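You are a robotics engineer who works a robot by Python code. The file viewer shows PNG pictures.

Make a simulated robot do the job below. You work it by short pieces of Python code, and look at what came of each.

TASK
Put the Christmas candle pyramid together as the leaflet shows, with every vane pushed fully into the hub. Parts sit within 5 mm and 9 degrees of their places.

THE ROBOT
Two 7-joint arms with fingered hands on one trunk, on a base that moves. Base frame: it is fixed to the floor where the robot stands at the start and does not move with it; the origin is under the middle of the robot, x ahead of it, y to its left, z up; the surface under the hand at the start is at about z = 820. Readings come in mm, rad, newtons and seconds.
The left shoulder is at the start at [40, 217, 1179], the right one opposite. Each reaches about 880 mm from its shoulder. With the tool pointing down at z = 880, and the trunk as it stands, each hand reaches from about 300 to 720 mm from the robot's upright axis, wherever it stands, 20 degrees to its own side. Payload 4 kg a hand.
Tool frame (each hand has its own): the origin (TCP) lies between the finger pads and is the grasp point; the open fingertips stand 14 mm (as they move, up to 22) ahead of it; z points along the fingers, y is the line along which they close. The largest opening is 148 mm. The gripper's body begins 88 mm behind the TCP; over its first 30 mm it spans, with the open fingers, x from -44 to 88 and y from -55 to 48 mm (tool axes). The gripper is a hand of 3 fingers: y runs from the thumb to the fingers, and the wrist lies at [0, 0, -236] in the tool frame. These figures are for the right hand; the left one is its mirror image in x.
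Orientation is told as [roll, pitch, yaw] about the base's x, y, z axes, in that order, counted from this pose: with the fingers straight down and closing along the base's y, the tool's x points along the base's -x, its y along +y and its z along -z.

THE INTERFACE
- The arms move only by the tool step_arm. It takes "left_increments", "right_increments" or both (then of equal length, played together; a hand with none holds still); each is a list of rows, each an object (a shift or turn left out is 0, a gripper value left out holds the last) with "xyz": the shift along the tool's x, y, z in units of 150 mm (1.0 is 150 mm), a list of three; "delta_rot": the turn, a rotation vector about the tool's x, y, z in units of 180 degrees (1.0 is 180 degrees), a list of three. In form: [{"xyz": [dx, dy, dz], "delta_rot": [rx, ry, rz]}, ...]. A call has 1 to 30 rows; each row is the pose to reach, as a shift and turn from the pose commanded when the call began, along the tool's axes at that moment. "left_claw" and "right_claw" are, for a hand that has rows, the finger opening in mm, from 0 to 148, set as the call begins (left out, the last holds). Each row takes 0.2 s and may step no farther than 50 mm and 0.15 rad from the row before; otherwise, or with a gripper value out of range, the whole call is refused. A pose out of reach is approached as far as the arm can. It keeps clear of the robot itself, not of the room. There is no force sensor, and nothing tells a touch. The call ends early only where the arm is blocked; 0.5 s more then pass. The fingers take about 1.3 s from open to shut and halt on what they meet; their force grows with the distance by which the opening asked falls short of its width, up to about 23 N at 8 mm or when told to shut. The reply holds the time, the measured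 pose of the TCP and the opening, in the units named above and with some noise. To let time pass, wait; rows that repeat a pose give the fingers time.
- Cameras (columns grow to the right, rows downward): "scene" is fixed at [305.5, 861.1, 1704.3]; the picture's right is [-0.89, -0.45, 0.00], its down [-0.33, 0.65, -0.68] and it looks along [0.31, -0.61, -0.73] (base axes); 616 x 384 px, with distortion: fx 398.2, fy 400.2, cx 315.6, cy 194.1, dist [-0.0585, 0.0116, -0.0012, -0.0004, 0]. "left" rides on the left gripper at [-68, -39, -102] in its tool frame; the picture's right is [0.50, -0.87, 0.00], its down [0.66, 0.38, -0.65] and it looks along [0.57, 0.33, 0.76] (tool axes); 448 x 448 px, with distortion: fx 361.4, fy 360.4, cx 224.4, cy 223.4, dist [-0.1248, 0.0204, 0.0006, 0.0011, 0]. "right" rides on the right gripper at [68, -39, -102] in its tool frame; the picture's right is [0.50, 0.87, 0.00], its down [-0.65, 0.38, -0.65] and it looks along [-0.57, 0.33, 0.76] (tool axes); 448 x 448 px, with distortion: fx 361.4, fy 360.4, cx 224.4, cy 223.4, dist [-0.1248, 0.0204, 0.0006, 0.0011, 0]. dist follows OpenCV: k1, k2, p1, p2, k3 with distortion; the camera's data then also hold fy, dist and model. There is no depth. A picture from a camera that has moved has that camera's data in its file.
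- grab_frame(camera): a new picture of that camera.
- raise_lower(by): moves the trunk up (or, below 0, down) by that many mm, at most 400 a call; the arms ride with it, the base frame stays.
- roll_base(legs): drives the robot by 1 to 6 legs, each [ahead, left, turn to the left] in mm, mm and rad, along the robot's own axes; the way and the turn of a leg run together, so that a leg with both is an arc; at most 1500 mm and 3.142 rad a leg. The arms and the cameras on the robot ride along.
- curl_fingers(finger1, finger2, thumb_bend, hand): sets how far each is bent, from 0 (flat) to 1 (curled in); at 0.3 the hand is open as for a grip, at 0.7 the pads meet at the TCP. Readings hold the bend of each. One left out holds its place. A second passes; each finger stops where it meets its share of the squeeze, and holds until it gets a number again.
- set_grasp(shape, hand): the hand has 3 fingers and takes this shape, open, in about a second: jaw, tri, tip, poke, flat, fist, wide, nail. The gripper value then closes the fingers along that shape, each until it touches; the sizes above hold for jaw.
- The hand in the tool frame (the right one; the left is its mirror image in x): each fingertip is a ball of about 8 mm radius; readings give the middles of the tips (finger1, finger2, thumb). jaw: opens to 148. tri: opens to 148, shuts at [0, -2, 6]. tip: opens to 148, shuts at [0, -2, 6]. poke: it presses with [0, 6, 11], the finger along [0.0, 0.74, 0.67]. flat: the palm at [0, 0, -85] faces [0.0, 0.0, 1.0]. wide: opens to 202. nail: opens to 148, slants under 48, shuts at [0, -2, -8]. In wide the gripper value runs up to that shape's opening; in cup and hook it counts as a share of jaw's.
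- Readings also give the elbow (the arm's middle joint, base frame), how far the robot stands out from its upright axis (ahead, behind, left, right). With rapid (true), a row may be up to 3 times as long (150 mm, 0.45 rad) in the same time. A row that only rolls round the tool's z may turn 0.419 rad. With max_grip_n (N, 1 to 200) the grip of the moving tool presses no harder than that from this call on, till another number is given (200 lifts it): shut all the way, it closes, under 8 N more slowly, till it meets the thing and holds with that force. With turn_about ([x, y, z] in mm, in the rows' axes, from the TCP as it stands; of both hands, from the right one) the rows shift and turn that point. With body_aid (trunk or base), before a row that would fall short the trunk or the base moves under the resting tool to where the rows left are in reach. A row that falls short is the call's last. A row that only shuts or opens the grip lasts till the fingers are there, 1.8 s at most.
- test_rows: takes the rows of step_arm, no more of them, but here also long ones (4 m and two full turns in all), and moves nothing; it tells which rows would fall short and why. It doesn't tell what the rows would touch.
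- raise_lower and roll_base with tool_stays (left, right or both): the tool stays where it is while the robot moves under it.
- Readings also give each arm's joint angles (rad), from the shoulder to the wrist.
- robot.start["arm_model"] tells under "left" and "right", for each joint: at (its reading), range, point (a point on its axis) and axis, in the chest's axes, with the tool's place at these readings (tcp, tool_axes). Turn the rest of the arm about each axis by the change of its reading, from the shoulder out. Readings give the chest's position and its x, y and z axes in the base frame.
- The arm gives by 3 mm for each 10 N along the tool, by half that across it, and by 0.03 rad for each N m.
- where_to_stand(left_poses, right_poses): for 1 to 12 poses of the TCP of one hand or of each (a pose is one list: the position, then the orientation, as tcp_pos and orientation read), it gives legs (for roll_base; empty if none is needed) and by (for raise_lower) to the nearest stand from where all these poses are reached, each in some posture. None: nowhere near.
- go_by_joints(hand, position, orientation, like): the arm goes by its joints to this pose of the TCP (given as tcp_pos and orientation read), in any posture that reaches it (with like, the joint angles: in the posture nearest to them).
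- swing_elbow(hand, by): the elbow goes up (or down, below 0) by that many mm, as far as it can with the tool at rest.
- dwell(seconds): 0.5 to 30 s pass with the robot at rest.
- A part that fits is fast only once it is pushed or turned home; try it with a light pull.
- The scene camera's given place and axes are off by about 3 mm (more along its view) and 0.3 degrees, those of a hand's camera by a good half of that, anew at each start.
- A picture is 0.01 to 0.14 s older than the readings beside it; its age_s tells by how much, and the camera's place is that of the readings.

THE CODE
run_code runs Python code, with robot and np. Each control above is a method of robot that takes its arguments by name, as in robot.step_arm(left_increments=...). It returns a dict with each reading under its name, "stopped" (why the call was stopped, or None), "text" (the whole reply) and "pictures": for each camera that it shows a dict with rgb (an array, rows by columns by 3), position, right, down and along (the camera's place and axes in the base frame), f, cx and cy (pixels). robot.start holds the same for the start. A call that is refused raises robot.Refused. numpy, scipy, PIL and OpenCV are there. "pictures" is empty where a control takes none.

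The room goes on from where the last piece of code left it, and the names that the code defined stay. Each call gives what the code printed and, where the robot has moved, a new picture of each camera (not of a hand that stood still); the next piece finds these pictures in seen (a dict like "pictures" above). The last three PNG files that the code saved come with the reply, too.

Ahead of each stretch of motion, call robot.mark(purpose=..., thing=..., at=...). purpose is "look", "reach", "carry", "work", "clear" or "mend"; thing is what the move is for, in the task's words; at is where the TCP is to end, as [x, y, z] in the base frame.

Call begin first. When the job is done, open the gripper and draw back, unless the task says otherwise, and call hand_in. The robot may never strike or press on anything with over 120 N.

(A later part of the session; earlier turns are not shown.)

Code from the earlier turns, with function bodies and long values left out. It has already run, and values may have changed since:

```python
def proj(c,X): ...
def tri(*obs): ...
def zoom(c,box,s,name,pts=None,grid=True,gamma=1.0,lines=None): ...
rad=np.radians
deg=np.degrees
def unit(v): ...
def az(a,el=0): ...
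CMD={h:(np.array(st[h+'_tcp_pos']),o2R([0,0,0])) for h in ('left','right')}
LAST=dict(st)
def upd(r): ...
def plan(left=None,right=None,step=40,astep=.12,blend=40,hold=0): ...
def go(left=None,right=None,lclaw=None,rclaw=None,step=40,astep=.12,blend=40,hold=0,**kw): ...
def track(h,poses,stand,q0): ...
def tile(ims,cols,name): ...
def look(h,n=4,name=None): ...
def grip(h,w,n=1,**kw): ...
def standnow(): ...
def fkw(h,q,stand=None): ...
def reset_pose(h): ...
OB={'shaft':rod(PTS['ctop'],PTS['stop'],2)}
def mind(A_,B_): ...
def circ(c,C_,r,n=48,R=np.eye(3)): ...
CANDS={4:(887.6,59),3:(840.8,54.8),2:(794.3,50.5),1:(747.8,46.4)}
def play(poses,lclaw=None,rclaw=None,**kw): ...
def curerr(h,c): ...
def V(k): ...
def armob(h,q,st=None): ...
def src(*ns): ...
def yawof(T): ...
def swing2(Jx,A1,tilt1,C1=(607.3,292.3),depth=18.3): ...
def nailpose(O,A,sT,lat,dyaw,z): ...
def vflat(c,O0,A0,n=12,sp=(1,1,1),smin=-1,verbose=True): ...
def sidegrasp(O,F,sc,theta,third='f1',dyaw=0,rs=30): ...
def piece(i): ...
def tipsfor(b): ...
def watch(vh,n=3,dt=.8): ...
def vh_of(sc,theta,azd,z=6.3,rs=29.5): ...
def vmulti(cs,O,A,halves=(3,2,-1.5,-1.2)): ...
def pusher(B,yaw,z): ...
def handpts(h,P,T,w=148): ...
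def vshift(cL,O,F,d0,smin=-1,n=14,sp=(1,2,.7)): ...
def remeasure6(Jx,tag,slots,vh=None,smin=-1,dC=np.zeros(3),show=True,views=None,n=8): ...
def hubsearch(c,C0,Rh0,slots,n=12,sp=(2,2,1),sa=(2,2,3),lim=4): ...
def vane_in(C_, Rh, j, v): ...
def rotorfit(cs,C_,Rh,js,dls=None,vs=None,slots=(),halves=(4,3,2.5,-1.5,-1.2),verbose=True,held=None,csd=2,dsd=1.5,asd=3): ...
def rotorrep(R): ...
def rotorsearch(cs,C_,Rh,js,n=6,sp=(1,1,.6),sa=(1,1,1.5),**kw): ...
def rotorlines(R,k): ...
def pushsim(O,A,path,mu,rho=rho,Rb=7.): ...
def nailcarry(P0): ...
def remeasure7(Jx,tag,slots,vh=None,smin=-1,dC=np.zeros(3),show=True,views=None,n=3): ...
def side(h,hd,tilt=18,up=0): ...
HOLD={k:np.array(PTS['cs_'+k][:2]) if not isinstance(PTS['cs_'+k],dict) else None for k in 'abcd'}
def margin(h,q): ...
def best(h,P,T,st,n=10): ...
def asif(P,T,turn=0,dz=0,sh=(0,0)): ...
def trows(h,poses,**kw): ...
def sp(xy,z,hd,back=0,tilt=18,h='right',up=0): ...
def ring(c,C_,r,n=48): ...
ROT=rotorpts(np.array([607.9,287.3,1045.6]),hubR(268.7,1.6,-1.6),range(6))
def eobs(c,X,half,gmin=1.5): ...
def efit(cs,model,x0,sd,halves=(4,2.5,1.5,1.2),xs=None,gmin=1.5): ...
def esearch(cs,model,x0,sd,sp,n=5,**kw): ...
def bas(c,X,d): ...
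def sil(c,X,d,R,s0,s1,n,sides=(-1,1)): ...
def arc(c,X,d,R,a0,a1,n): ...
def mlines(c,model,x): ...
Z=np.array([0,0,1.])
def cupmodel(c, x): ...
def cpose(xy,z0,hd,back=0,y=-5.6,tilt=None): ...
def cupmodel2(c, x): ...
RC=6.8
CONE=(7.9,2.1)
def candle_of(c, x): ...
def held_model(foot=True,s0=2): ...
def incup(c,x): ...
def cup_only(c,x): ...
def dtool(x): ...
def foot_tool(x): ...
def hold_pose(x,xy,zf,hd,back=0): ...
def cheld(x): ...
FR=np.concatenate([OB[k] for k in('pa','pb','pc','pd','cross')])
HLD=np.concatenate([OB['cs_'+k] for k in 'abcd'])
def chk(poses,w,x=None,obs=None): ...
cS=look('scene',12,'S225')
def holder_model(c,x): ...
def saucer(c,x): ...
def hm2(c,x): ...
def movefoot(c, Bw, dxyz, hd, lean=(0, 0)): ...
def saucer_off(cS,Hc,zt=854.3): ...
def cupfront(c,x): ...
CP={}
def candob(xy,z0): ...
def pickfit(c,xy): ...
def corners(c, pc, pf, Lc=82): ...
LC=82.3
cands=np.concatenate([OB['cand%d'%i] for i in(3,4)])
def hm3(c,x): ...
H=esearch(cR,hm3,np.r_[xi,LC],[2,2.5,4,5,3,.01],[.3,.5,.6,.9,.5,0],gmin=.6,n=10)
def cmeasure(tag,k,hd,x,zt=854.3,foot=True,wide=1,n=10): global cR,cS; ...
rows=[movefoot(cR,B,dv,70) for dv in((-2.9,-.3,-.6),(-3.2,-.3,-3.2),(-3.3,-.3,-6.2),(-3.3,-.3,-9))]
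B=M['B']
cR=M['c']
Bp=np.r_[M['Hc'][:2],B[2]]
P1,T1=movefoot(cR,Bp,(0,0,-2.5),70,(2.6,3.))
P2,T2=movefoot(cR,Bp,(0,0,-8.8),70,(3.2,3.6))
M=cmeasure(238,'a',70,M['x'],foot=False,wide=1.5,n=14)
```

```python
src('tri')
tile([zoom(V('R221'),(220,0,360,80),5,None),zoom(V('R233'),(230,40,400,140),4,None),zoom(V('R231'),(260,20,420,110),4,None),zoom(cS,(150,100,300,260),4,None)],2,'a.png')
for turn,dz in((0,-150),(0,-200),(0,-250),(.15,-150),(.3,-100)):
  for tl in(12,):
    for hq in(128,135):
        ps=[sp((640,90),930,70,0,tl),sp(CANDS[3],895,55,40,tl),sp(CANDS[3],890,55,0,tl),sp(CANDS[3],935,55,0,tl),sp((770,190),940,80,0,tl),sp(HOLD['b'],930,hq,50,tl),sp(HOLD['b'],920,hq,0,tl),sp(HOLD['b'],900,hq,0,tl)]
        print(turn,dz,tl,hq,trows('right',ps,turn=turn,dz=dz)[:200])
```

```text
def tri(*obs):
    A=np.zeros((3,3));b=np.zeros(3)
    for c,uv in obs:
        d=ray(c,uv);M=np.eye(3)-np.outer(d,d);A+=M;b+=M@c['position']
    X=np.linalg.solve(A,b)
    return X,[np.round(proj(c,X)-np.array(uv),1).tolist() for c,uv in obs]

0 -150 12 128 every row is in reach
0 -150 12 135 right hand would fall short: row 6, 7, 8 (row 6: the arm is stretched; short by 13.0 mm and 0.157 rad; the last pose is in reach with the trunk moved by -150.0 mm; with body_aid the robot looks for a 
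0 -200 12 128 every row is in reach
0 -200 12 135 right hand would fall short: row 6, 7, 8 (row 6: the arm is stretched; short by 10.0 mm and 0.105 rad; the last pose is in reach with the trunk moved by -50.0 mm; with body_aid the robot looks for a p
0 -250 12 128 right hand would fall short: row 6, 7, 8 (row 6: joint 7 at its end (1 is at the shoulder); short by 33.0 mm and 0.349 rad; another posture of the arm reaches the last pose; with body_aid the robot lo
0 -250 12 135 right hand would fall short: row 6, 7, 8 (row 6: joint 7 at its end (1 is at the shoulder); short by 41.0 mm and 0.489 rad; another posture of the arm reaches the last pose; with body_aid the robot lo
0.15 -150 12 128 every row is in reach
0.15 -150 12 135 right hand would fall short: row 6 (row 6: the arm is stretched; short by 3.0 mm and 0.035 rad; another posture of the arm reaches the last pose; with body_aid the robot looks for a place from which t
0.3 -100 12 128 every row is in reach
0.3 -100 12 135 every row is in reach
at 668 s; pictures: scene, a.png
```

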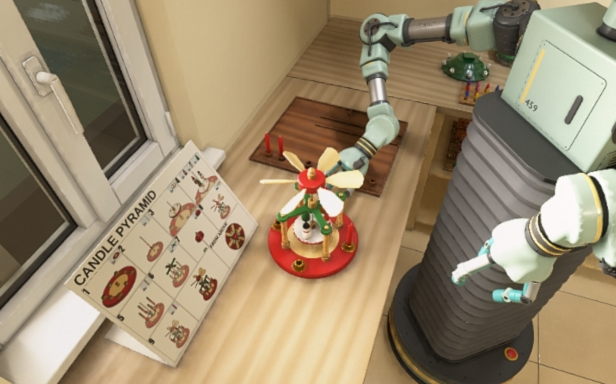

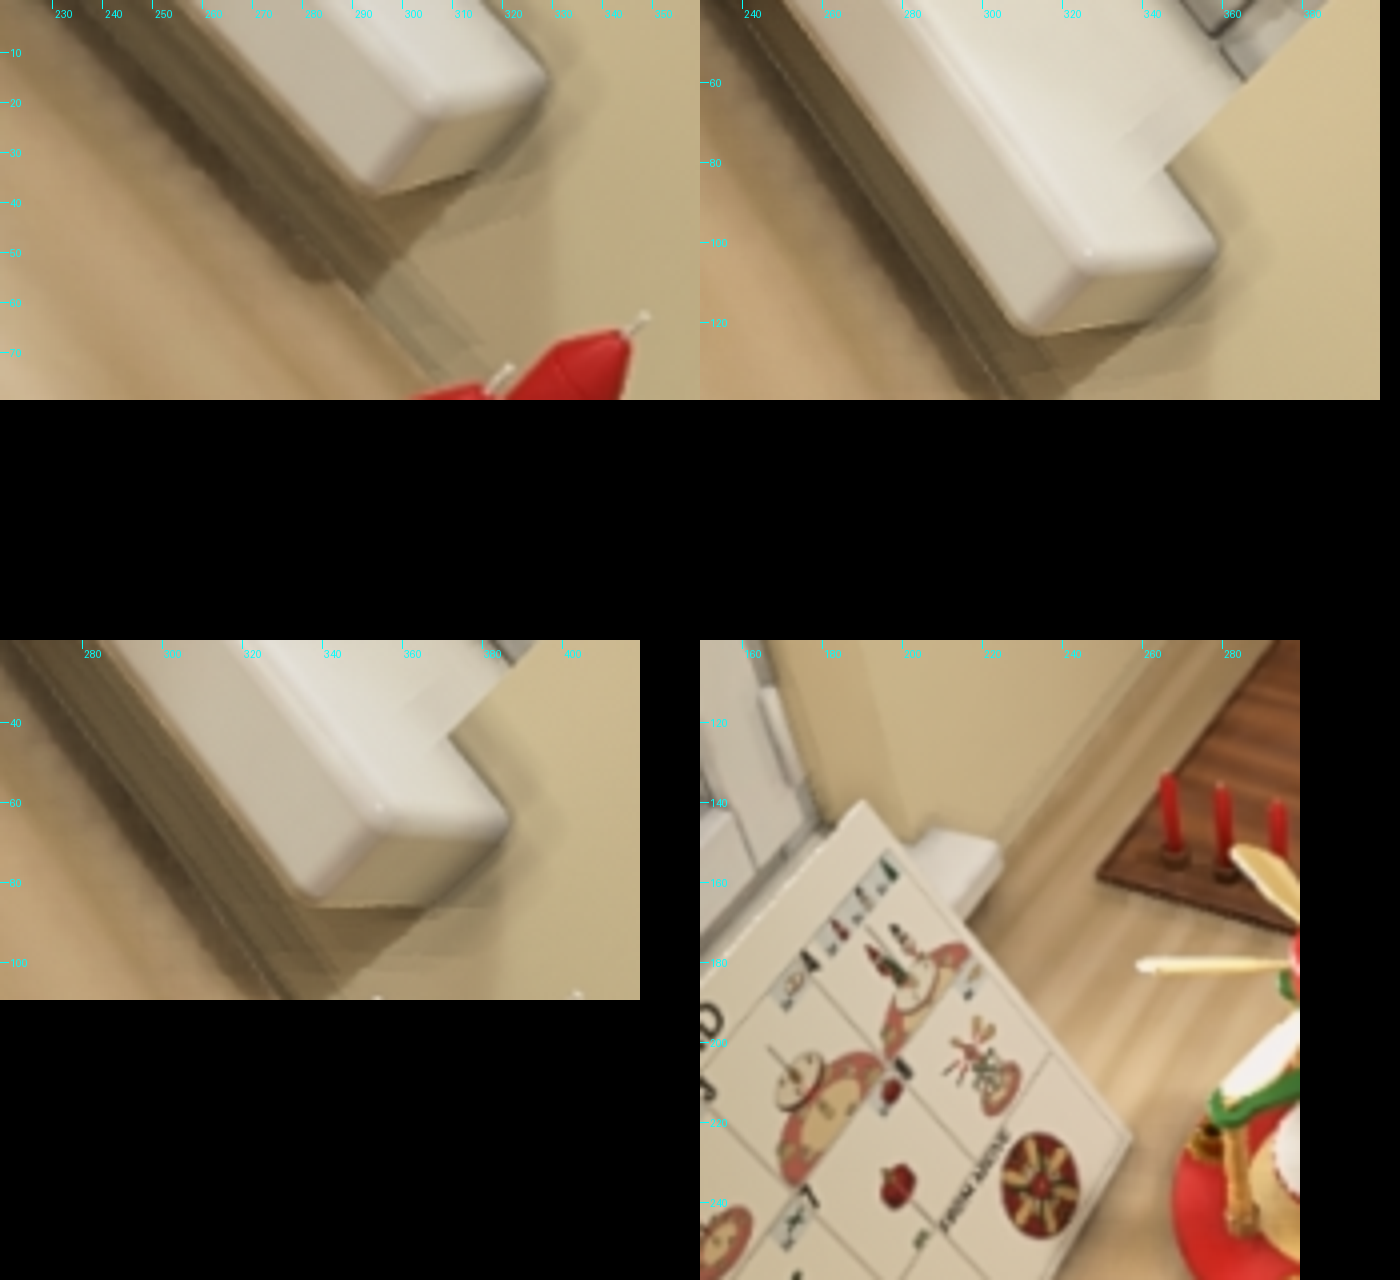

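```python
print(tri((V('R221'),(305,20)),(V('R233'),(326.5,103)),(V('R231'),(354,61.5)),(cS,(224,151))))
print(OB['pb'][[0,3,-1]].round(1))
# leaflet: near edge and face
e0=np.array([766,316,820.]); e1=np.array([719,727,820.]); ey=unit(e1-e0); ex=np.array([ey[1],-ey[0],0]); upv=ex*np.cos(rad(57))+Z*np.sin(rad(57))
LEAF=np.array([[*(e0+ey*a+upv*b),2] for a in np.arange(0,420,12) for b in np.arange(0,300,12)])
xq=np.array([-4.7,4,1.5,13,22,LC])
for hq in(122,126,130,135):
    P_,T_=hold_pose(xq,HOLD['b'],840,hq); P2_,_=hold_pose(xq,HOLD['b'],862,hq)
    print(hq,[round(min(mind(handpts('right',p,T_,w),OB['pb']) for p in(P_,P2_)),1) for w in(16,36,46)],'cross',round(mind(handpts('right',P2_,T_,20),OB['cross'])),'leaf',round(mind(handpts('right',P_,T_,46),LEAF)),'rot',round(mind(handpts('right',P2_,T_,20),ROT)),'c4',round(mind(handpts('right',P_,T_,20),OB['cand4'])),'wrist',(P_-T_[:,2]*236).round(0))
```

```text
(array([987.78, 153.34, 877.51]), [[-0.1, -1.6], [-1.4, 0.7], [-0.6, 1.7], [-0.2, -0.5]])
[[667.  242.8 848.    8. ]
 [667.  242.8 866.2   8. ]
 [667.  242.8 963.    8. ]]
122 [np.float64(5.1), np.float64(-0.4), np.float64(-2.4)] cross 12 leaf 35 rot 11 c4 27 wrist [832. 106. 954.]
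126 [np.float64(8.8), np.float64(3.4), np.float64(0.9)] cross 15 leaf 32 rot 15 c4 25 wrist [846. 115. 954.]
130 [np.float64(12.3), np.float64(6.4), np.float64(3.9)] cross 18 leaf 29 rot 20 c4 27 wrist [858. 125. 954.]
135 [np.float64(16.5), np.float64(10.3), np.float64(7.2)] cross 22 leaf 25 rot 25 c4 35 wrist [873. 139. 954.]
at 668 s; pictures: none, as the robot has not moved
```

```python
def tq(sh,turn,dz,hq,tl=13):
    ps=[sp((640,90),930,70,0,tl),sp(CANDS[3],895,55,40,tl),sp(CANDS[3],890,55,0,tl),sp(CANDS[3],935,55,0,tl),sp((770,190),940,80,0,tl),sp(HOLD['b'],930,hq,50,tl),sp(HOLD['b'],920,hq,0,tl),sp(HOLD['b'],900,hq,0,tl),sp(HOLD['b'],900,hq,50,tl)]
    return trows('right',ps,turn=turn,dz=dz,sh=sh)[:130]
for sh,turn in(((-14,100),0),((-20,150),0),((-27,200),0),((-14,100),.15)):
    for dz in(-120,-170):
        print(sh,turn,dz,[tq(sh,turn,dz,hq) for hq in(132,138)])
```

```text
(-14, 100) 0 -120 ['right hand would fall short: row 6, 9 (row 6: the arm is stretched; short by 5.0 mm and 0.052 rad; the last pose is in reach with ', 'right hand would fall short: row 6, 7, 8, 9 (row 6: the arm is stretched; short by 16.0 mm and 0.175 rad; no clear posture reaches']
(-14, 100) 0 -170 ['every row is in reach', 'right hand would fall short: row 6, 7, 9 (row 6: the arm is stretched; short by 10.0 mm and 0.122 rad; no clear posture reaches th']
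(-20, 150) 0 -120 ['right hand would fall short: row 6, 9 (row 6: the arm is stretched; short by 3.0 mm and 0.035 rad; the last pose is in reach with ', 'right hand would fall short: row 6, 7, 8, 9 (row 6: the arm is stretched; short by 14.0 mm and 0.157 rad; the last pose is in reac']
(-20, 150) 0 -170 ['every row is in reach', 'right hand would fall short: row 6, 7, 9 (row 6: the arm is stretched; short by 6.0 mm and 0.087 rad; the last pose is in reach wi']
(-27, 200) 0 -120 ['right hand would fall short: row 6, 9 (row 6: the arm is stretched; short by 3.0 mm and 0.035 rad; the last pose is in reach with ', 'right hand would fall short: row 6, 7, 8, 9 (row 6: the arm is stretched; short by 12.0 mm and 0.175 rad; no clear posture reaches']
(-27, 200) 0 -170 ['every row is in reach', 'right hand would fall short: row 6, 9 (row 6: the arm is stretched; short by 8.0 mm and 0.087 rad; no clear posture reaches the la']
(-14, 100) 0.15 -120 ['every row is in reach', 'right hand would fall short: row 6, 9 (row 6: the arm is stretched; short by 5.0 mm and 0.07 rad; the last pose is in reach with t']
(-14, 100) 0.15 -170 ['every row is in reach', 'right hand would fall short: row 9 (row 9: the arm is stretched; short by 9.0 mm and 0.0 rad; the last pose is in reach with the t']
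at 668 s; pictures: scene
```

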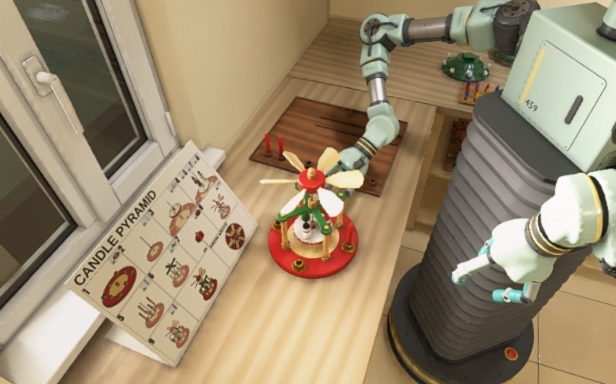

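```python
P0,T0=CMD['right']; TILT=11
PLACED=np.r_[candob(HOLD['c'],840),candob(HOLD['a'],840)]
c3=CP[3]+[.7,1.2]; Pw,Tw=cpose(c3,915,55,62,y=-5.8)
W=[(P0-az(70)*40+[0,0,4],T0,12),(P0-az(70)*72+[25,0,14],T0,25),(Pw,Tw,40)]
pl=plan(None,W,40,.12,25,0); chk(pl['right'],50,obs=dict(rot=ROT,frame=FR,cands=cands,placed=PLACED)); print([round((lambda H:(H[:,2]-H[:,3]).min())(handpts('right',*p,50))) for p in pl['right']])
robot.mark(purpose='clear',thing='candle',at=W[1][0].tolist())
grip('right',48,max_grip_n=15)
play({'right':pl['right'][:5]}); cX=look('right',4,'R239')
robot.mark(purpose='reach',thing='candle',at=Pw.tolist())
play({'right':pl['right'][5:]})
tile([zoom(cX,(0,0,448,448),2,None,grid=True)],1,'a.png')
```

```text
rot 33 [33, 40, 49, 57, 66, 77, 97, 125, 156, 189, 220, 229]
frame 18 [18, 26, 36, 46, 68, 95, 121, 139, 164, 190, 217, 226]
cands 48 [207, 208, 209, 209, 198, 173, 142, 109, 75, 52, 48, 51]
placed 0 [5, 0, 0, 8, 30, 48, 71, 99, 130, 164, 197, 209]
[862, 864, 865, 867, 873, 875, 873, 872, 870, 868, 866, 864]
right width 47.3 [[27.1, 16.0, 5.7], [-27.3, 15.6, 5.5], [0.5, -32.2, 6.2]] [0.57, 0.57, 0.57] t 669.8
at 674 s; pictures: scene, right, a.png
```

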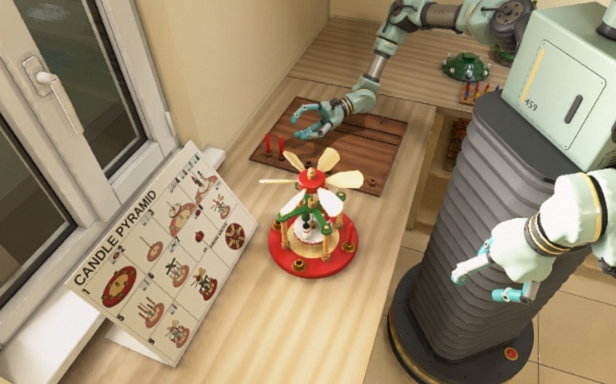

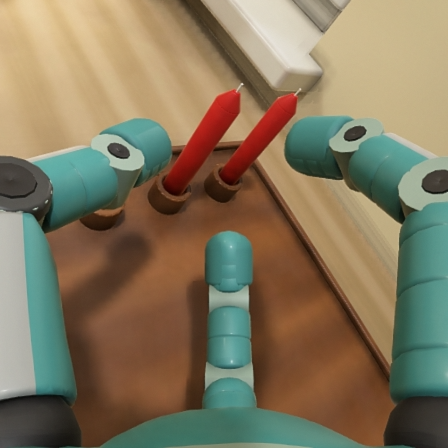

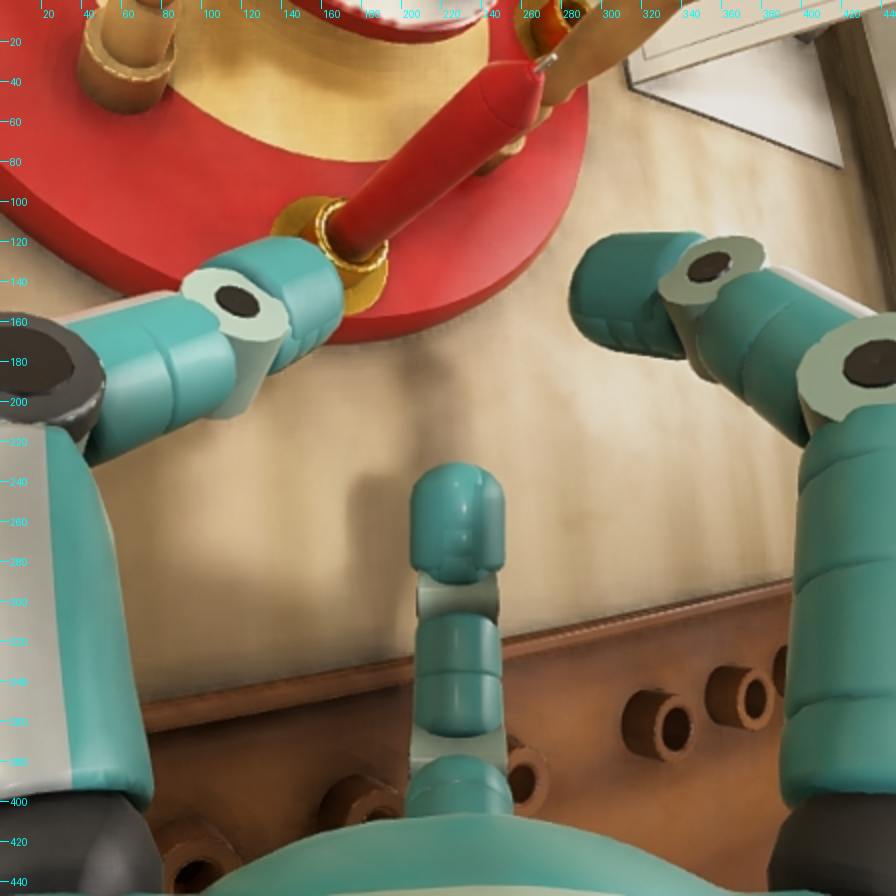

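```python
def stand_model(c,x):   # holder xy, lean xy, cone base z, offset xy at the rim
    Hc=np.array([x[0],x[1],854.3]); d=unit([rad(x[2]),rad(x[3]),1]); X=Hc+[x[5],x[6],0]; cb=X+d*(x[4]-854.3); top=cb+d*CONE[0]; f,l,D=bas(c,X,d)
    cone=[np.linspace(cb+RC*(f*np.cos(1.9)+k*l*np.sin(1.9)),top+CONE[1]*(f*np.cos(1.9)+k*l*np.sin(1.9)),8)[1:-1] for k in(-1,1)]
    return hm2(c,[x[0],x[1],854.3,1.005])+sil(c,X,d,RC,12,64,20)+[arc(c,cb,d,RC,-70,70,14)]+cone
def standfit(v,k,lsd=2.):
    c=V(v); f0=esearch(c,hm2,[*HOLD[k],854.3,1.005],[3,3,.01,.005],[1.2,1.2,0,0],n=5,gmin=1,halves=(3,2,1.5,1.2))
    f=esearch(c,stand_model,[*f0['x'][:2],0,0,922.5,0,0],[1,1,lsd,lsd,3,.5,.5],[0,0,1.5,1.5,1,0,0],n=10,gmin=.6)
    p=proj(c,np.r_[HOLD[k],890]); return zoom(c,(max(p[0]-100,0),max(p[1]-95,0),p[0]+80,p[1]+95),4,None,lines=mlines(c,stand_model,f['x']),grid=False)
tile([standfit('R230','c'),standfit('R239','a')],2,'a.png')
```

```text
score 32.6 of 53 68 x [506.83 278.84 854.3    1.01] sd [0.06 0.06 0.01 0.  ]
score 76.6 of 120 134 x [506.81 278.71   0.44   0.18 922.22   0.04  -0.27] sd [0.06 0.05 0.41 0.28 0.31 0.37 0.25]
score 28.7 of 47 68 x [616.9  190.04 854.3    1.01] sd [0.06 0.07 0.01 0.  ]
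score 73.1 of 117 134 x [616.93 190.05  -2.14  -1.75 925.73   0.3   -0.15] sd [0.06 0.06 0.28 0.33 0.36 0.28 0.33]
at 674 s; pictures: a.png
```

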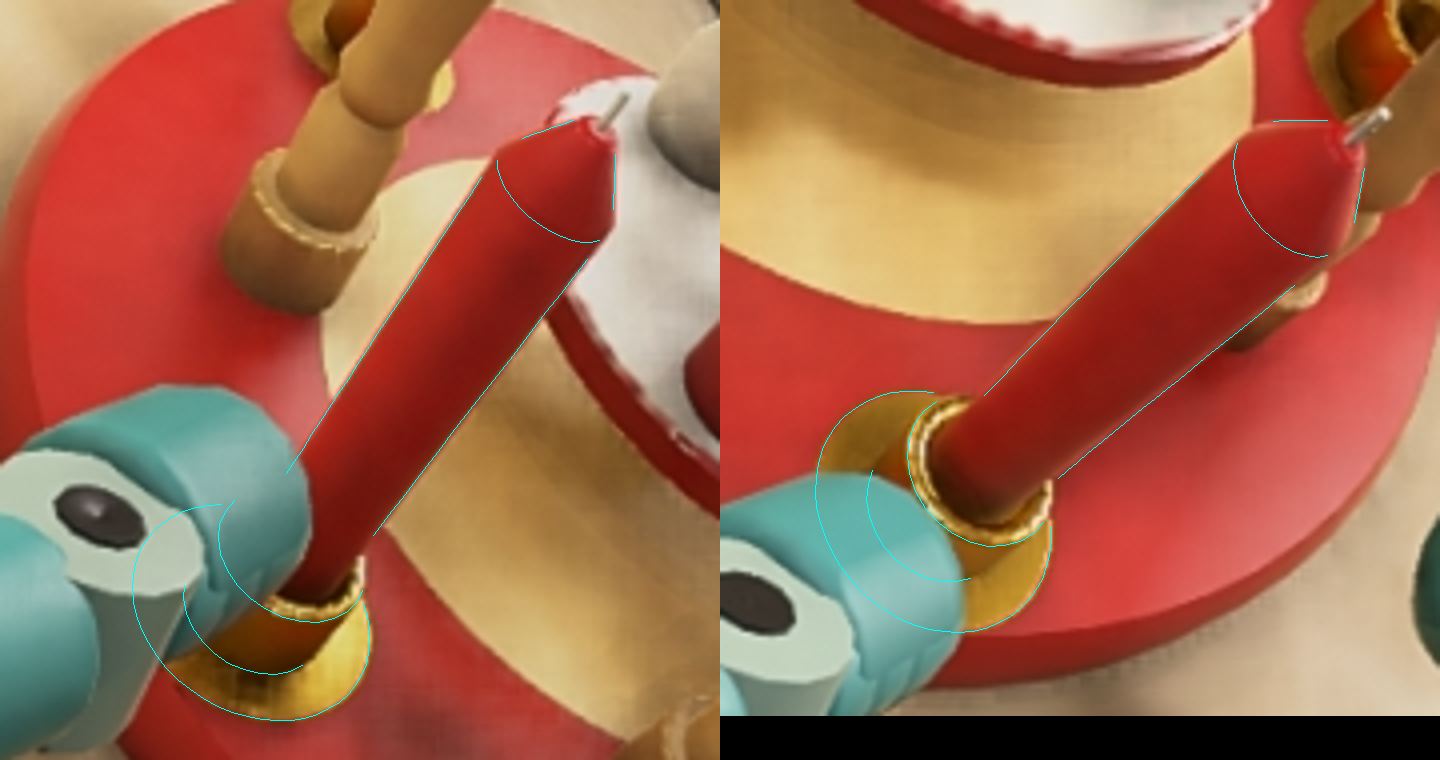

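```python
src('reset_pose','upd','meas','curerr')
robot.mark(purpose='reach',thing='candle',at=Pw.tolist())
r=upd(robot.roll_base(legs=[[0,0,.3]],tool_stays='right')); print(r['text'][:300])
if not r.get('stopped'):
    r=upd(robot.raise_lower(by=-130,tool_stays='right')); print(r['text'][:200])
print({k:LAST[k] for k in('right_tcp_pos','left_tcp_pos','right_elbow','left_elbow','right_joint angles','robot x, y, heading','chest position')})
```

```text
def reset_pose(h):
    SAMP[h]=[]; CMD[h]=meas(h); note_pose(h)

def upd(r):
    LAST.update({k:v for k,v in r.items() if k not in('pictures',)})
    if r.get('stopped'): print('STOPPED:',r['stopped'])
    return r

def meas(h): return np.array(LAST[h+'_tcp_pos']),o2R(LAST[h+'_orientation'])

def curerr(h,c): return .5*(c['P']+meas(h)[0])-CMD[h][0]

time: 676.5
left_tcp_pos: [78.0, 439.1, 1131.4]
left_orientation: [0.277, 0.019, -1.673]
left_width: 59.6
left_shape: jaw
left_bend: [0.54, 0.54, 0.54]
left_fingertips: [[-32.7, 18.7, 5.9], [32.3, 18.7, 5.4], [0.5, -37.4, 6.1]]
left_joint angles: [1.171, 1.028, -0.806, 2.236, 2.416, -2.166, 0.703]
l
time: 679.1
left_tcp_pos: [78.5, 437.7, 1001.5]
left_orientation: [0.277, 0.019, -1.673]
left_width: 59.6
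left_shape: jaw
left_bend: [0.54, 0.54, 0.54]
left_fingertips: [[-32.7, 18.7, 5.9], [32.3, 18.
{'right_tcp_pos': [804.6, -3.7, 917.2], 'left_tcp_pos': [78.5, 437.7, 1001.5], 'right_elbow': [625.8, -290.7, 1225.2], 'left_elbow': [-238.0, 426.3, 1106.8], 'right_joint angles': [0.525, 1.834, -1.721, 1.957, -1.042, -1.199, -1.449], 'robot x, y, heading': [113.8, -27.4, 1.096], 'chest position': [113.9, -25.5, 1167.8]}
at 679 s; pictures: scene, left
```

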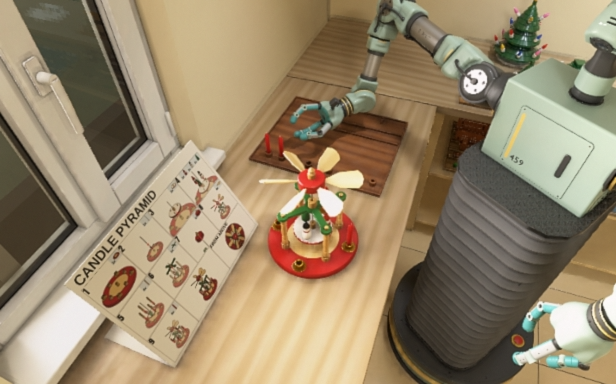

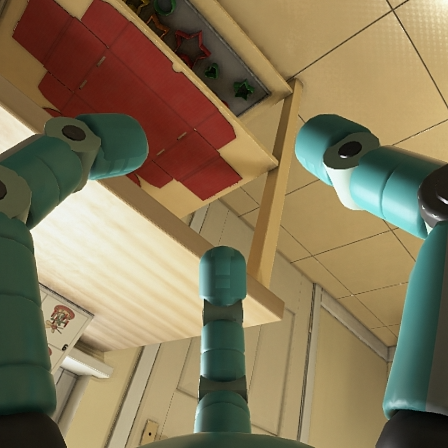

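```python
for h in('left','right'): reset_pose(h)
cR=look('right',6,'R240'); print(curerr('right',cR).round(1))
f,X=pickfit(cR,c3); c3=f['x'][:2]
f4=esearch(cR,cupfront,CP[4]+[.7,1.2],[3,3],[.7,.7],n=4,gmin=.6,halves=(2.5,1.5,1.2))
Pg,Tg=cpose(c3,889,55,y=-4.8); Pg=Pg+Tg[:,2]*1.2
xq=np.array([-4.7,4,1.5,12,21,LC])
def pathb(x,start,hq=131):
    return [(*hold_pose(x,start+[-4,4],872,55),15),(*hold_pose(x,(795,150),880,68),40),(*hold_pose(x,(755,225),880,105),35),(*hold_pose(x,HOLD['b']+az(300)[:2]*32,874,hq),25),(*hold_pose(x,HOLD['b'],866,hq),12),(*hold_pose(x,HOLD['b'],859,hq),2.5)]
Wb=pathb(xq,c3)
print(trows('right',[(Pg,Tg)]+[w[:2] for w in Wb]+[hold_pose(xq,HOLD['b'],838,131),hold_pose(xq,HOLD['b'],845,136)]))
sv=CMD['right']; CMD['right']=(Pg+[0,0,18],Tg); pl=plan(None,Wb,40,.1,30,0); CMD['right']=sv
C4=candob(f4['x'],826)
chk(pl['right'],18,xq,obs=dict(rot=ROT,frame=FR,hold=HLD,c4=C4,placed=PLACED,leaf=LEAF))
tr=track('right',[(Pg,Tg)]+pl['right'],standnow(),LAST['right_joint angles']); print(tr[-1][0].round(2),fkw('right',tr[-1][0])[2].round(0),'arm-c4',[round(mind(armob('right',t[0]),C4)) for t in tr])
```

```text
[ 0. -0.  0.]
score 84.2 of 135 138 x [839.92  55.18 841.84  11.84   8.1   -0.05   0.12   0.16  -0.06   6.75 910.39 917.9    2.09] sd [0.07 0.07 0.01 0.04 0.05 0.23 0.21 0.22 0.2  0.03 0.28 0.31 0.1 ]
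candle in tool [-16.6  -4.9  72.8]
score 23.9 of 31 32 x [886.9   59.41] sd [0.09 0.09]
every row is in reach
rot 21 [206, 199, 179, 149, 121, 113, 106, 98, 90, 84, 79, 76, 73, 65, 57, 50, 42, 32, 24, 21, 23, 24, 24]
frame 13 [206, 202, 183, 149, 115, 103, 94, 85, 76, 67, 59, 51, 43, 36, 30, 25, 21, 17, 14, 13, 13, 13, 13]
hold 1 [208, 209, 198, 173, 152, 146, 141, 129, 117, 105, 93, 82, 70, 58, 47, 36, 26, 18, 11, 7, 4, 2, 1]
c4 19 [21, 25, 33, 50, 68, 75, 79, 80, 75, 67, 61, 55, 43, 28, 19, 19, 25, 30, 35, 37, 36, 35, 34]
placed 78 [198, 195, 178, 149, 122, 114, 108, 104, 100, 96, 93, 90, 87, 85, 83, 83, 83, 80, 78, 78, 78, 78, 78]
leaf 41 [248, 246, 229, 196, 165, 152, 141, 131, 121, 111, 102, 94, 87, 81, 73, 66, 58, 52, 47, 43, 42, 42, 41]
[ 1.07  1.01 -1.39  0.81 -2.83 -1.6   0.13] [ 673.  -53. 1068.] arm-c4 [212, 214, 216, 209, 192, 175, 161, 146, 130, 112, 94, 76, 58, 41, 26, 17, 17, 23, 28, 33, 36, 34, 33, 33]
at 679 s; pictures: scene
```

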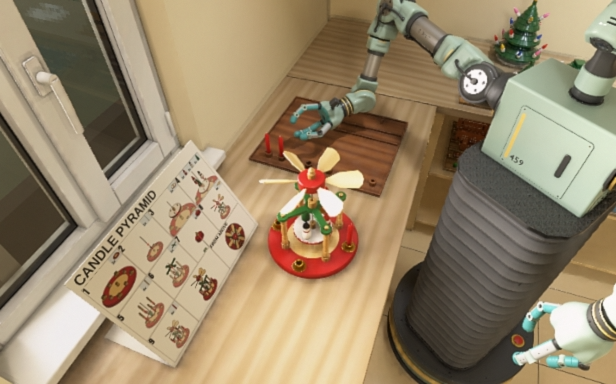

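```python
Pb,_=cpose(c3,894,55,26,y=-5.8)
robot.mark(purpose='reach',thing='candle',at=Pg.tolist())
go(right=[(Pb,Tg,20),(Pg,Tg,7)],blend=10)
cR=look('right',5,'R241'); print(LAST['right_fingertips'],curerr('right',cR).round(1))
f,X=pickfit(cR,c3)
tile([zoom(cR,(100,80,324,304),4,None,gamma=.8,lines=mlines(cR,cupmodel,f['x']))],1,'a.png')
```

```text
[[27.1, 16.0, 5.7], [-27.2, 16.0, 4.2], [0.5, -32.2, 6.2]] [ 0.2  1.7 -0.5]
score 76.2 of 135 138 x [839.32  56.32 841.84  11.87   8.1    0.01   0.04  -0.03  -0.17   6.76 910.19 917.89   2.09] sd [0.05 0.04 0.01 0.03 0.04 0.24 0.17 0.23 0.16 0.03 0.28 0.28 0.1 ]
candle in tool [-1.5 -4.3  4.1]
at 681 s; pictures: scene, right, a.png
```

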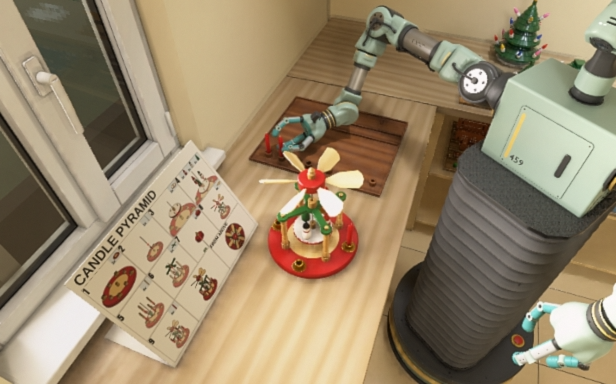

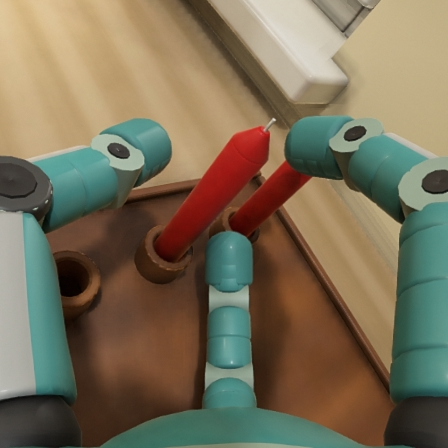

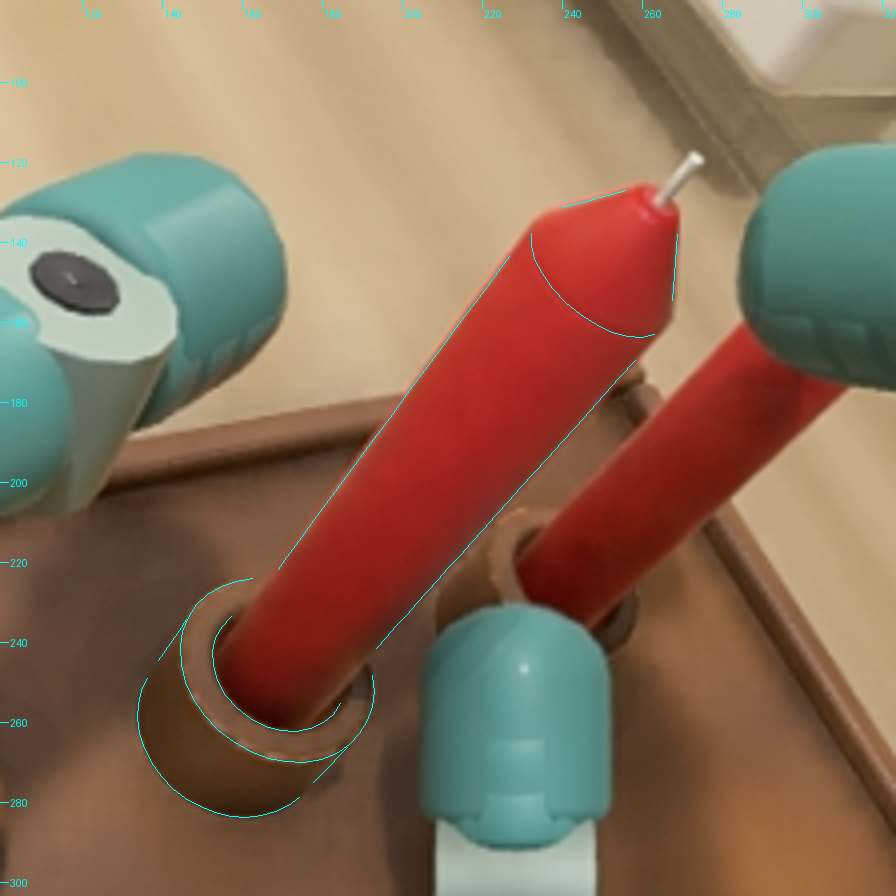

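```python
P0,T0=CMD['right']
go(right=[(P0-az(55)*1.0,T0,3)],max_grip_n=8)
grip('right',0,max_grip_n=8)
cIn=look('right',4,'R242')
mm=lambda c,x:[l if i!=1 else l[10:] for i,l in enumerate(hm3(c,x)) if i!=4]
H0=esearch(cIn,mm,[-4.3,4.6,1,11.5,21,LC],[1.5,1,3,1.5,2,.01],[.5,.4,.8,.8,.6,0],gmin=.6,n=10)
tile([zoom(cIn,(125,110,295,290),5,None,gamma=.7,lines=mlines(cIn,mm,H0['x']))],1,'a.png')
```

```text
right width 17.9 [[14.6, 9.2, 6.6], [-11.5, 7.5, 7.4], [0.5, -21.3, 5.6]] [0.65, 0.66, 0.64] t 683.7
score 15.7 of 48 58 x [-6.56  5.79  1.02  7.83 20.85 82.3 ] sd [0.28 0.69 0.38 0.81 0.25 0.01]
at 684 s; pictures: scene, right, a.png
```

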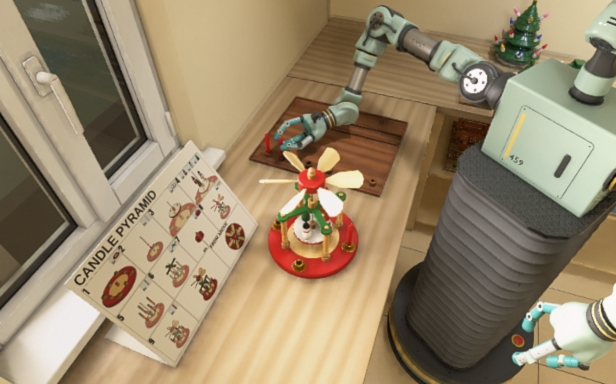

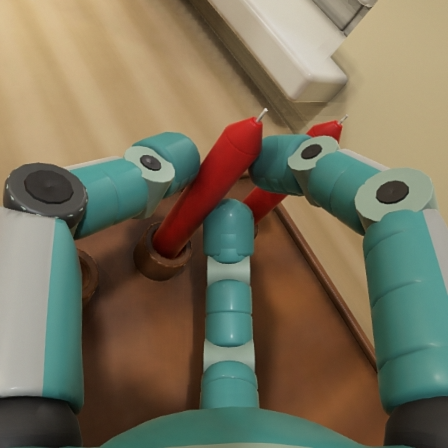

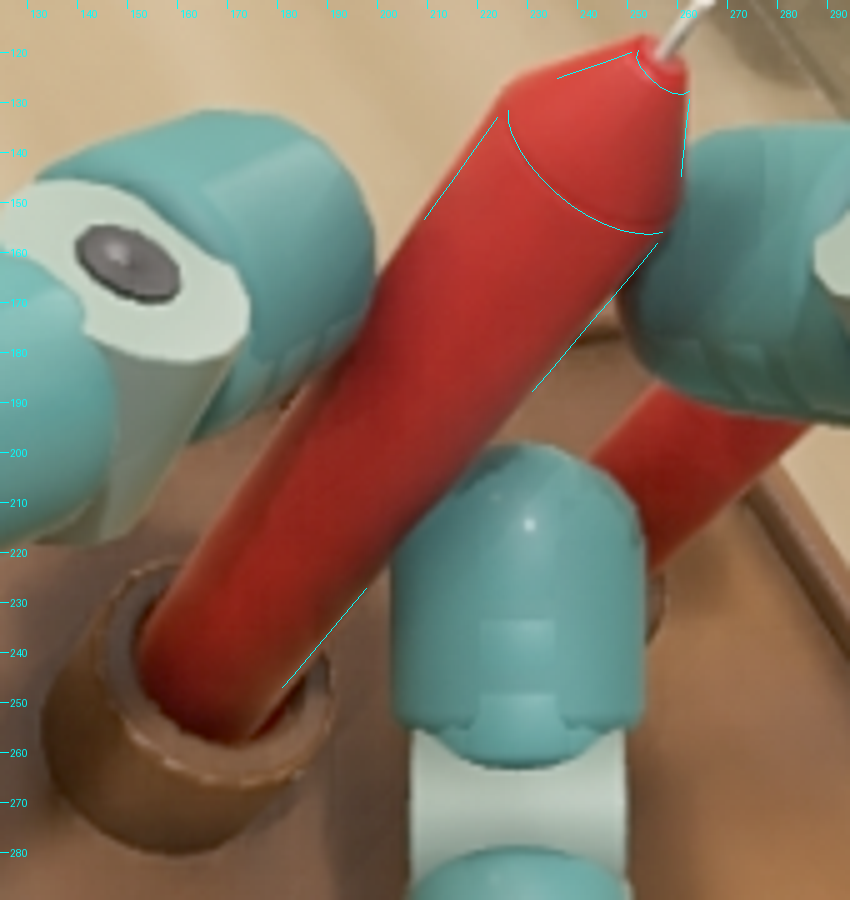

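```python
r=upd(robot.dwell(seconds=.6)); print(LAST['right_fingertips'],LAST['right_width'],LAST['right_bend'])
cIn=look('right',4,'R243')
H0=esearch(cIn,mm,[-5,5,1,10,21,LC],[1.5,1.5,3,2.5,2,.01],[.8,.6,1,1.2,.6,0],gmin=.6,n=14)
tile([zoom(cIn,(125,110,295,290),5,None,gamma=.7,lines=mlines(cIn,mm,H0['x']))],1,'a.png')
```

```text
[[10.1, 6.1, 4.3], [-4.6, 5.0, 5.7], [-0.5, -20.0, 5.4]] 15.6 [0.69, 0.7, 0.63]
score 15.2 of 43 58 x [-5.88  8.23  1.95  2.09 18.5  82.3 ] sd [0.34 0.88 0.47 1.1  0.31 0.01]
at 684 s; pictures: scene, a.png
```

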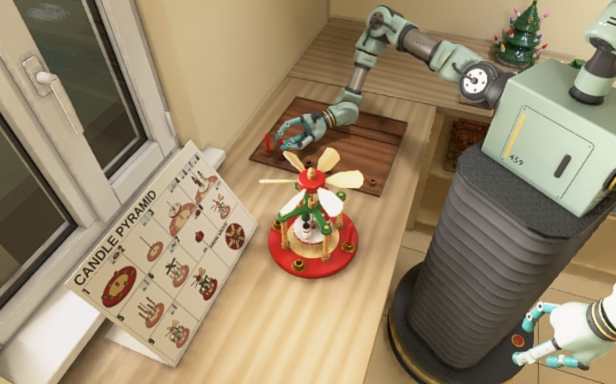

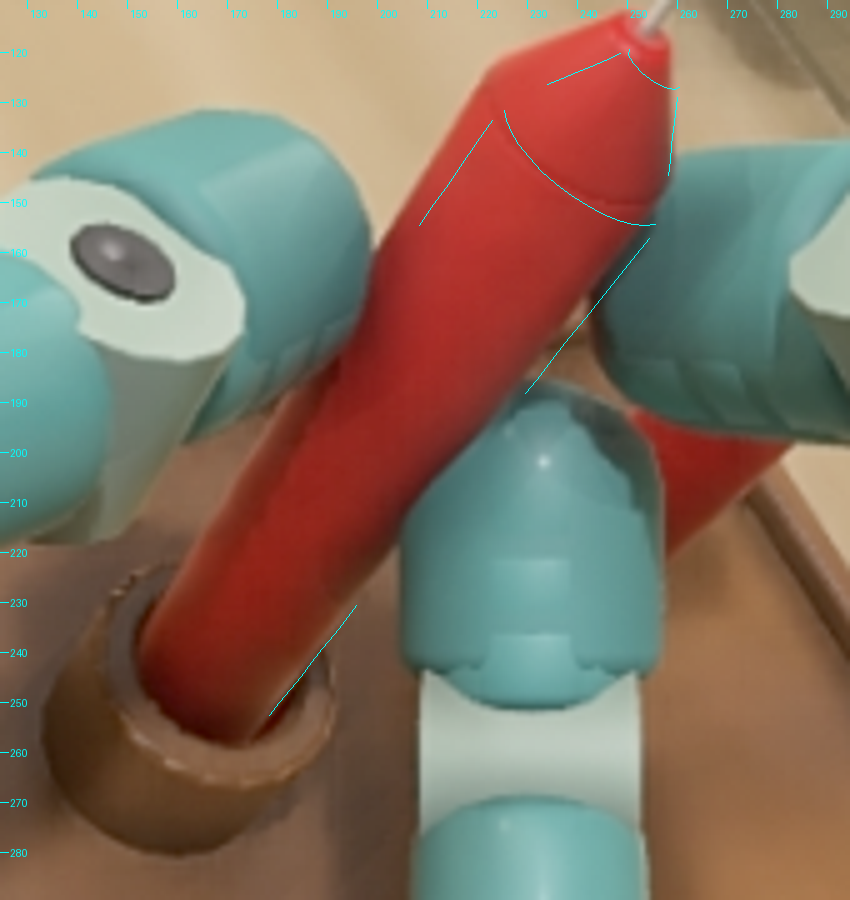

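```python
P0,T0=CMD['right']
robot.mark(purpose='carry',thing='candle',at=(P0+[-4,4,45]).tolist())
go(right=[(P0+[-.5,.4,18],T0,8),(P0+[-4,4,45],T0,15)],blend=6)
cR=look('right',5,'R244'); print(LAST['right_fingertips'],LAST['time'])
tile([zoom(cIn,(125,95,295,290),5,None,gamma=.7),zoom(cR,(125,95,295,290),5,None,gamma=.7)],2,'a.png')
```

```text
[[8.6, 3.5, 2.5], [-3.6, 4.1, 4.2], [-0.3, -18.1, 5.1]] 686.0
at 686 s; pictures: scene, right, a.png
```

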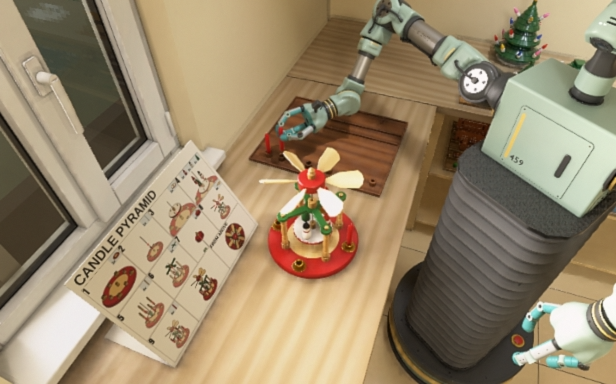

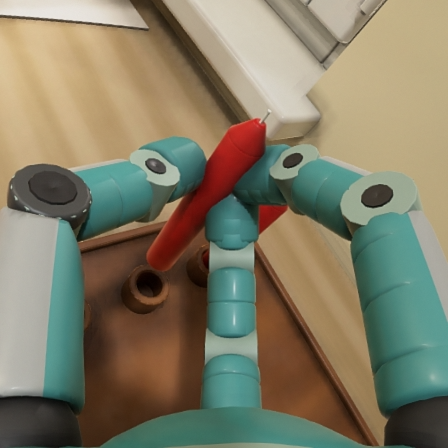

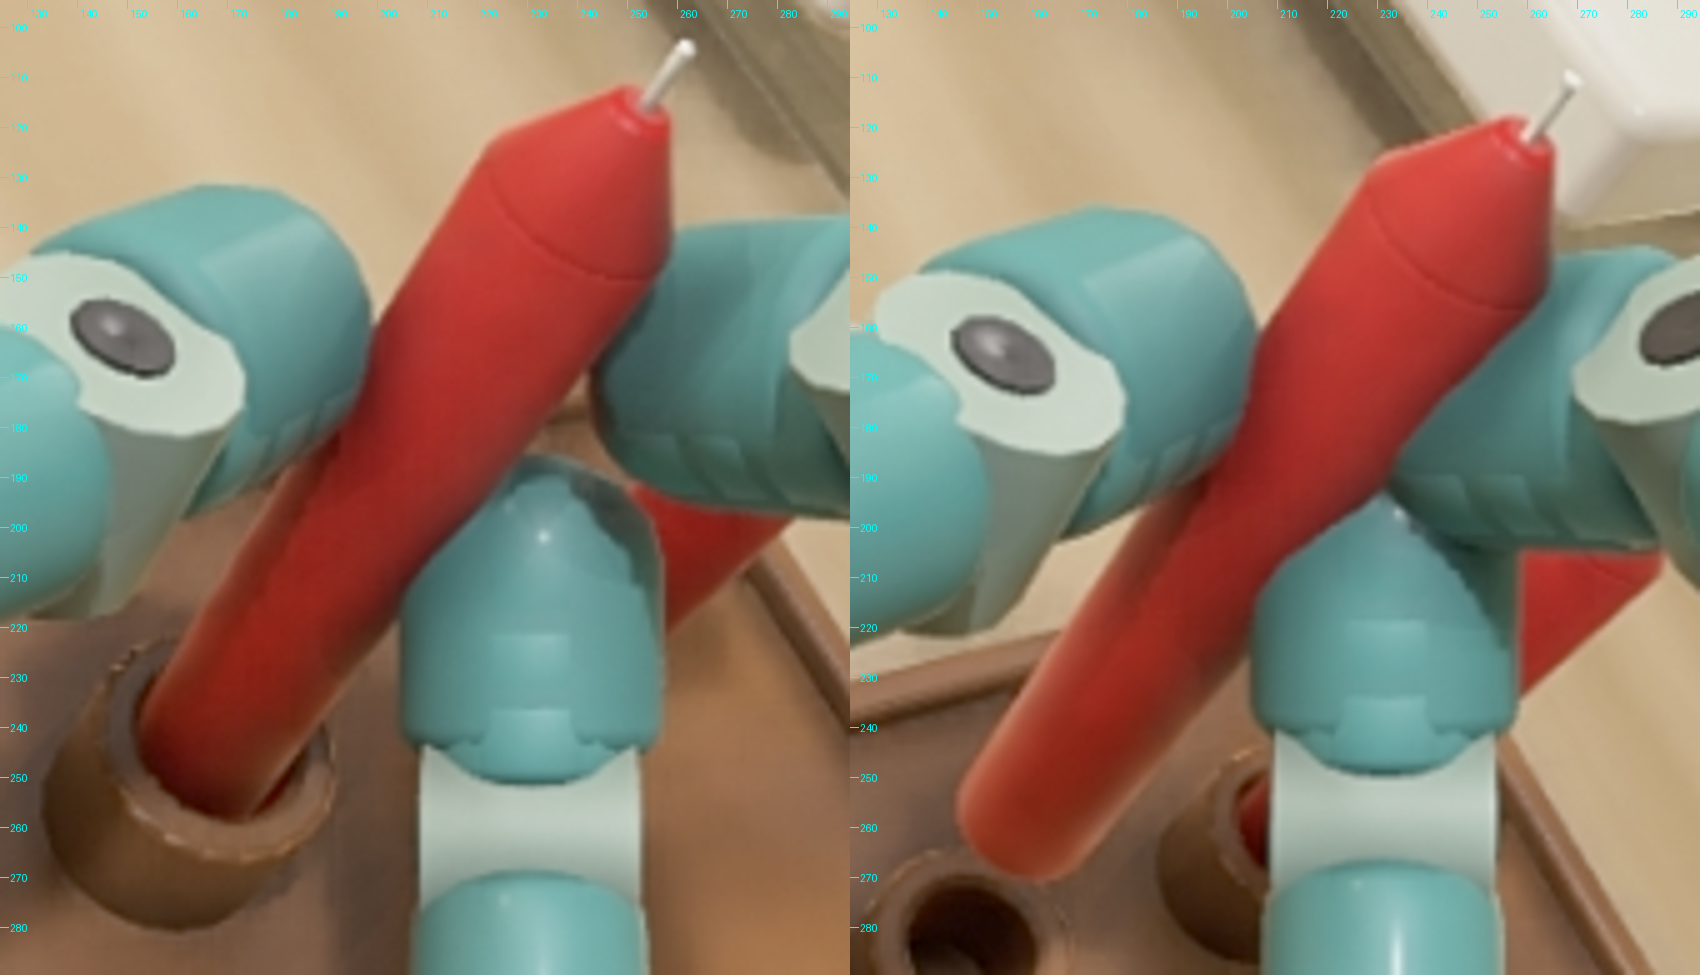

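```python
def hm3(c,x):
    B,d=candle_of(c,x); Lc=x[5]; cb=B+d*Lc; top=cb+d*CONE[0]; f,l,D=bas(c,B,d); a=1.8 if x[3]<14 else 1.95 if x[3]<24 else 2.1
    cone=[np.linspace(cb+RC*(f*np.cos(a)+k*l*np.sin(a)),top+CONE[1]*(f*np.cos(a)+k*l*np.sin(a)),8)[1:-1] for k in(-1,1)]
    sL,sR=sil(c,B,d,RC,0,Lc,42)
    if proj(c,sL[20])[1]>proj(c,sR[20])[1]: sL,sR=sR,sL
    return [sL[35:41],sR[1:20],sR[36:41],arc(c,cb,d,RC,-70,70,14),arc(c,B,d,RC,-75,75,14),arc(c,top,d,CONE[1],-90,90,8)]+cone+[sL[10:21],sL[1:10]]
xi=corners(cR,np.array([259.5,123.]),np.array([151.,268.])); print(xi.round(1))
H1=esearch(cR,hm3,np.r_[xi,LC],[2,2,4,4,3,.01],[.4,.6,.6,.9,.5,0],gmin=.6,n=10); xh=H1['x']
tile([zoom(cR,(125,95,295,290),5,None,gamma=.7,lines=mlines(cR,hm3,xh))],1,'a.png')
def pathb(x,hq=131):
    return [(*hold_pose(x,(795,150),905,68),40),(*hold_pose(x,(755,225),908,105),35),(*hold_pose(x,HOLD['b']+az(300)[:2]*32,886,hq),28),(*hold_pose(x,HOLD['b'],867,hq),14),(*hold_pose(x,HOLD['b'],859,hq),2.7)]
Wb=pathb(xh); pl=plan(None,Wb,40,.11,30,0)
chk(pl['right'],18,xh,obs=dict(rot=ROT,frame=FR,hold=HLD,c4=C4,placed=PLACED,leaf=LEAF))
tr=track('right',pl['right'],standnow(),LAST['right_joint angles']); print(tr[-1][0].round(2),fkw('right',tr[-1][0])[2].round(0),'arm-c4',[round(mind(armob('right',t[0]),C4)) for t in tr])
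print(trows('right',pl['right']+[hold_pose(xh,HOLD['b'],838,131),hold_pose(xh,HOLD['b'],845,135)]))
```

```text
[-6.1  4.3 -1.  10.6 22.8]
score 51.4 of 95 98 x [-5.84  4.89 -1.34 11.07 22.86 82.3 ] sd [0.1  0.28 0.07 0.15 0.19 0.01]
rot 26 [183, 151, 117, 99, 90, 82, 72, 64, 58, 56, 58, 62, 52, 44, 34, 27, 26, 27, 29, 29]
frame 15 [189, 158, 125, 106, 95, 85, 75, 65, 56, 47, 37, 29, 23, 20, 18, 16, 15, 15, 15, 15]
hold 1 [205, 187, 172, 163, 150, 138, 125, 113, 101, 88, 74, 60, 47, 34, 22, 12, 7, 5, 2, 1]
c4 26 [31, 45, 64, 75, 81, 84, 83, 75, 69, 62, 44, 31, 26, 29, 31, 34, 34, 33, 31, 31]
placed 80 [184, 159, 134, 122, 116, 112, 107, 104, 100, 96, 92, 89, 87, 86, 82, 80, 80, 80, 80, 80]
leaf 40 [236, 207, 177, 157, 145, 135, 125, 115, 107, 99, 91, 80, 71, 61, 53, 46, 43, 42, 40, 40]
[ 1.06  0.98 -1.37  0.75 -2.8  -1.66  0.19] [ 670.  -45. 1063.] arm-c4 [214, 200, 185, 170, 154, 137, 118, 99, 79, 60, 42, 29, 24, 27, 29, 32, 32, 31, 30, 29]
every row is in reach
at 686 s; pictures: scene, a.png
```

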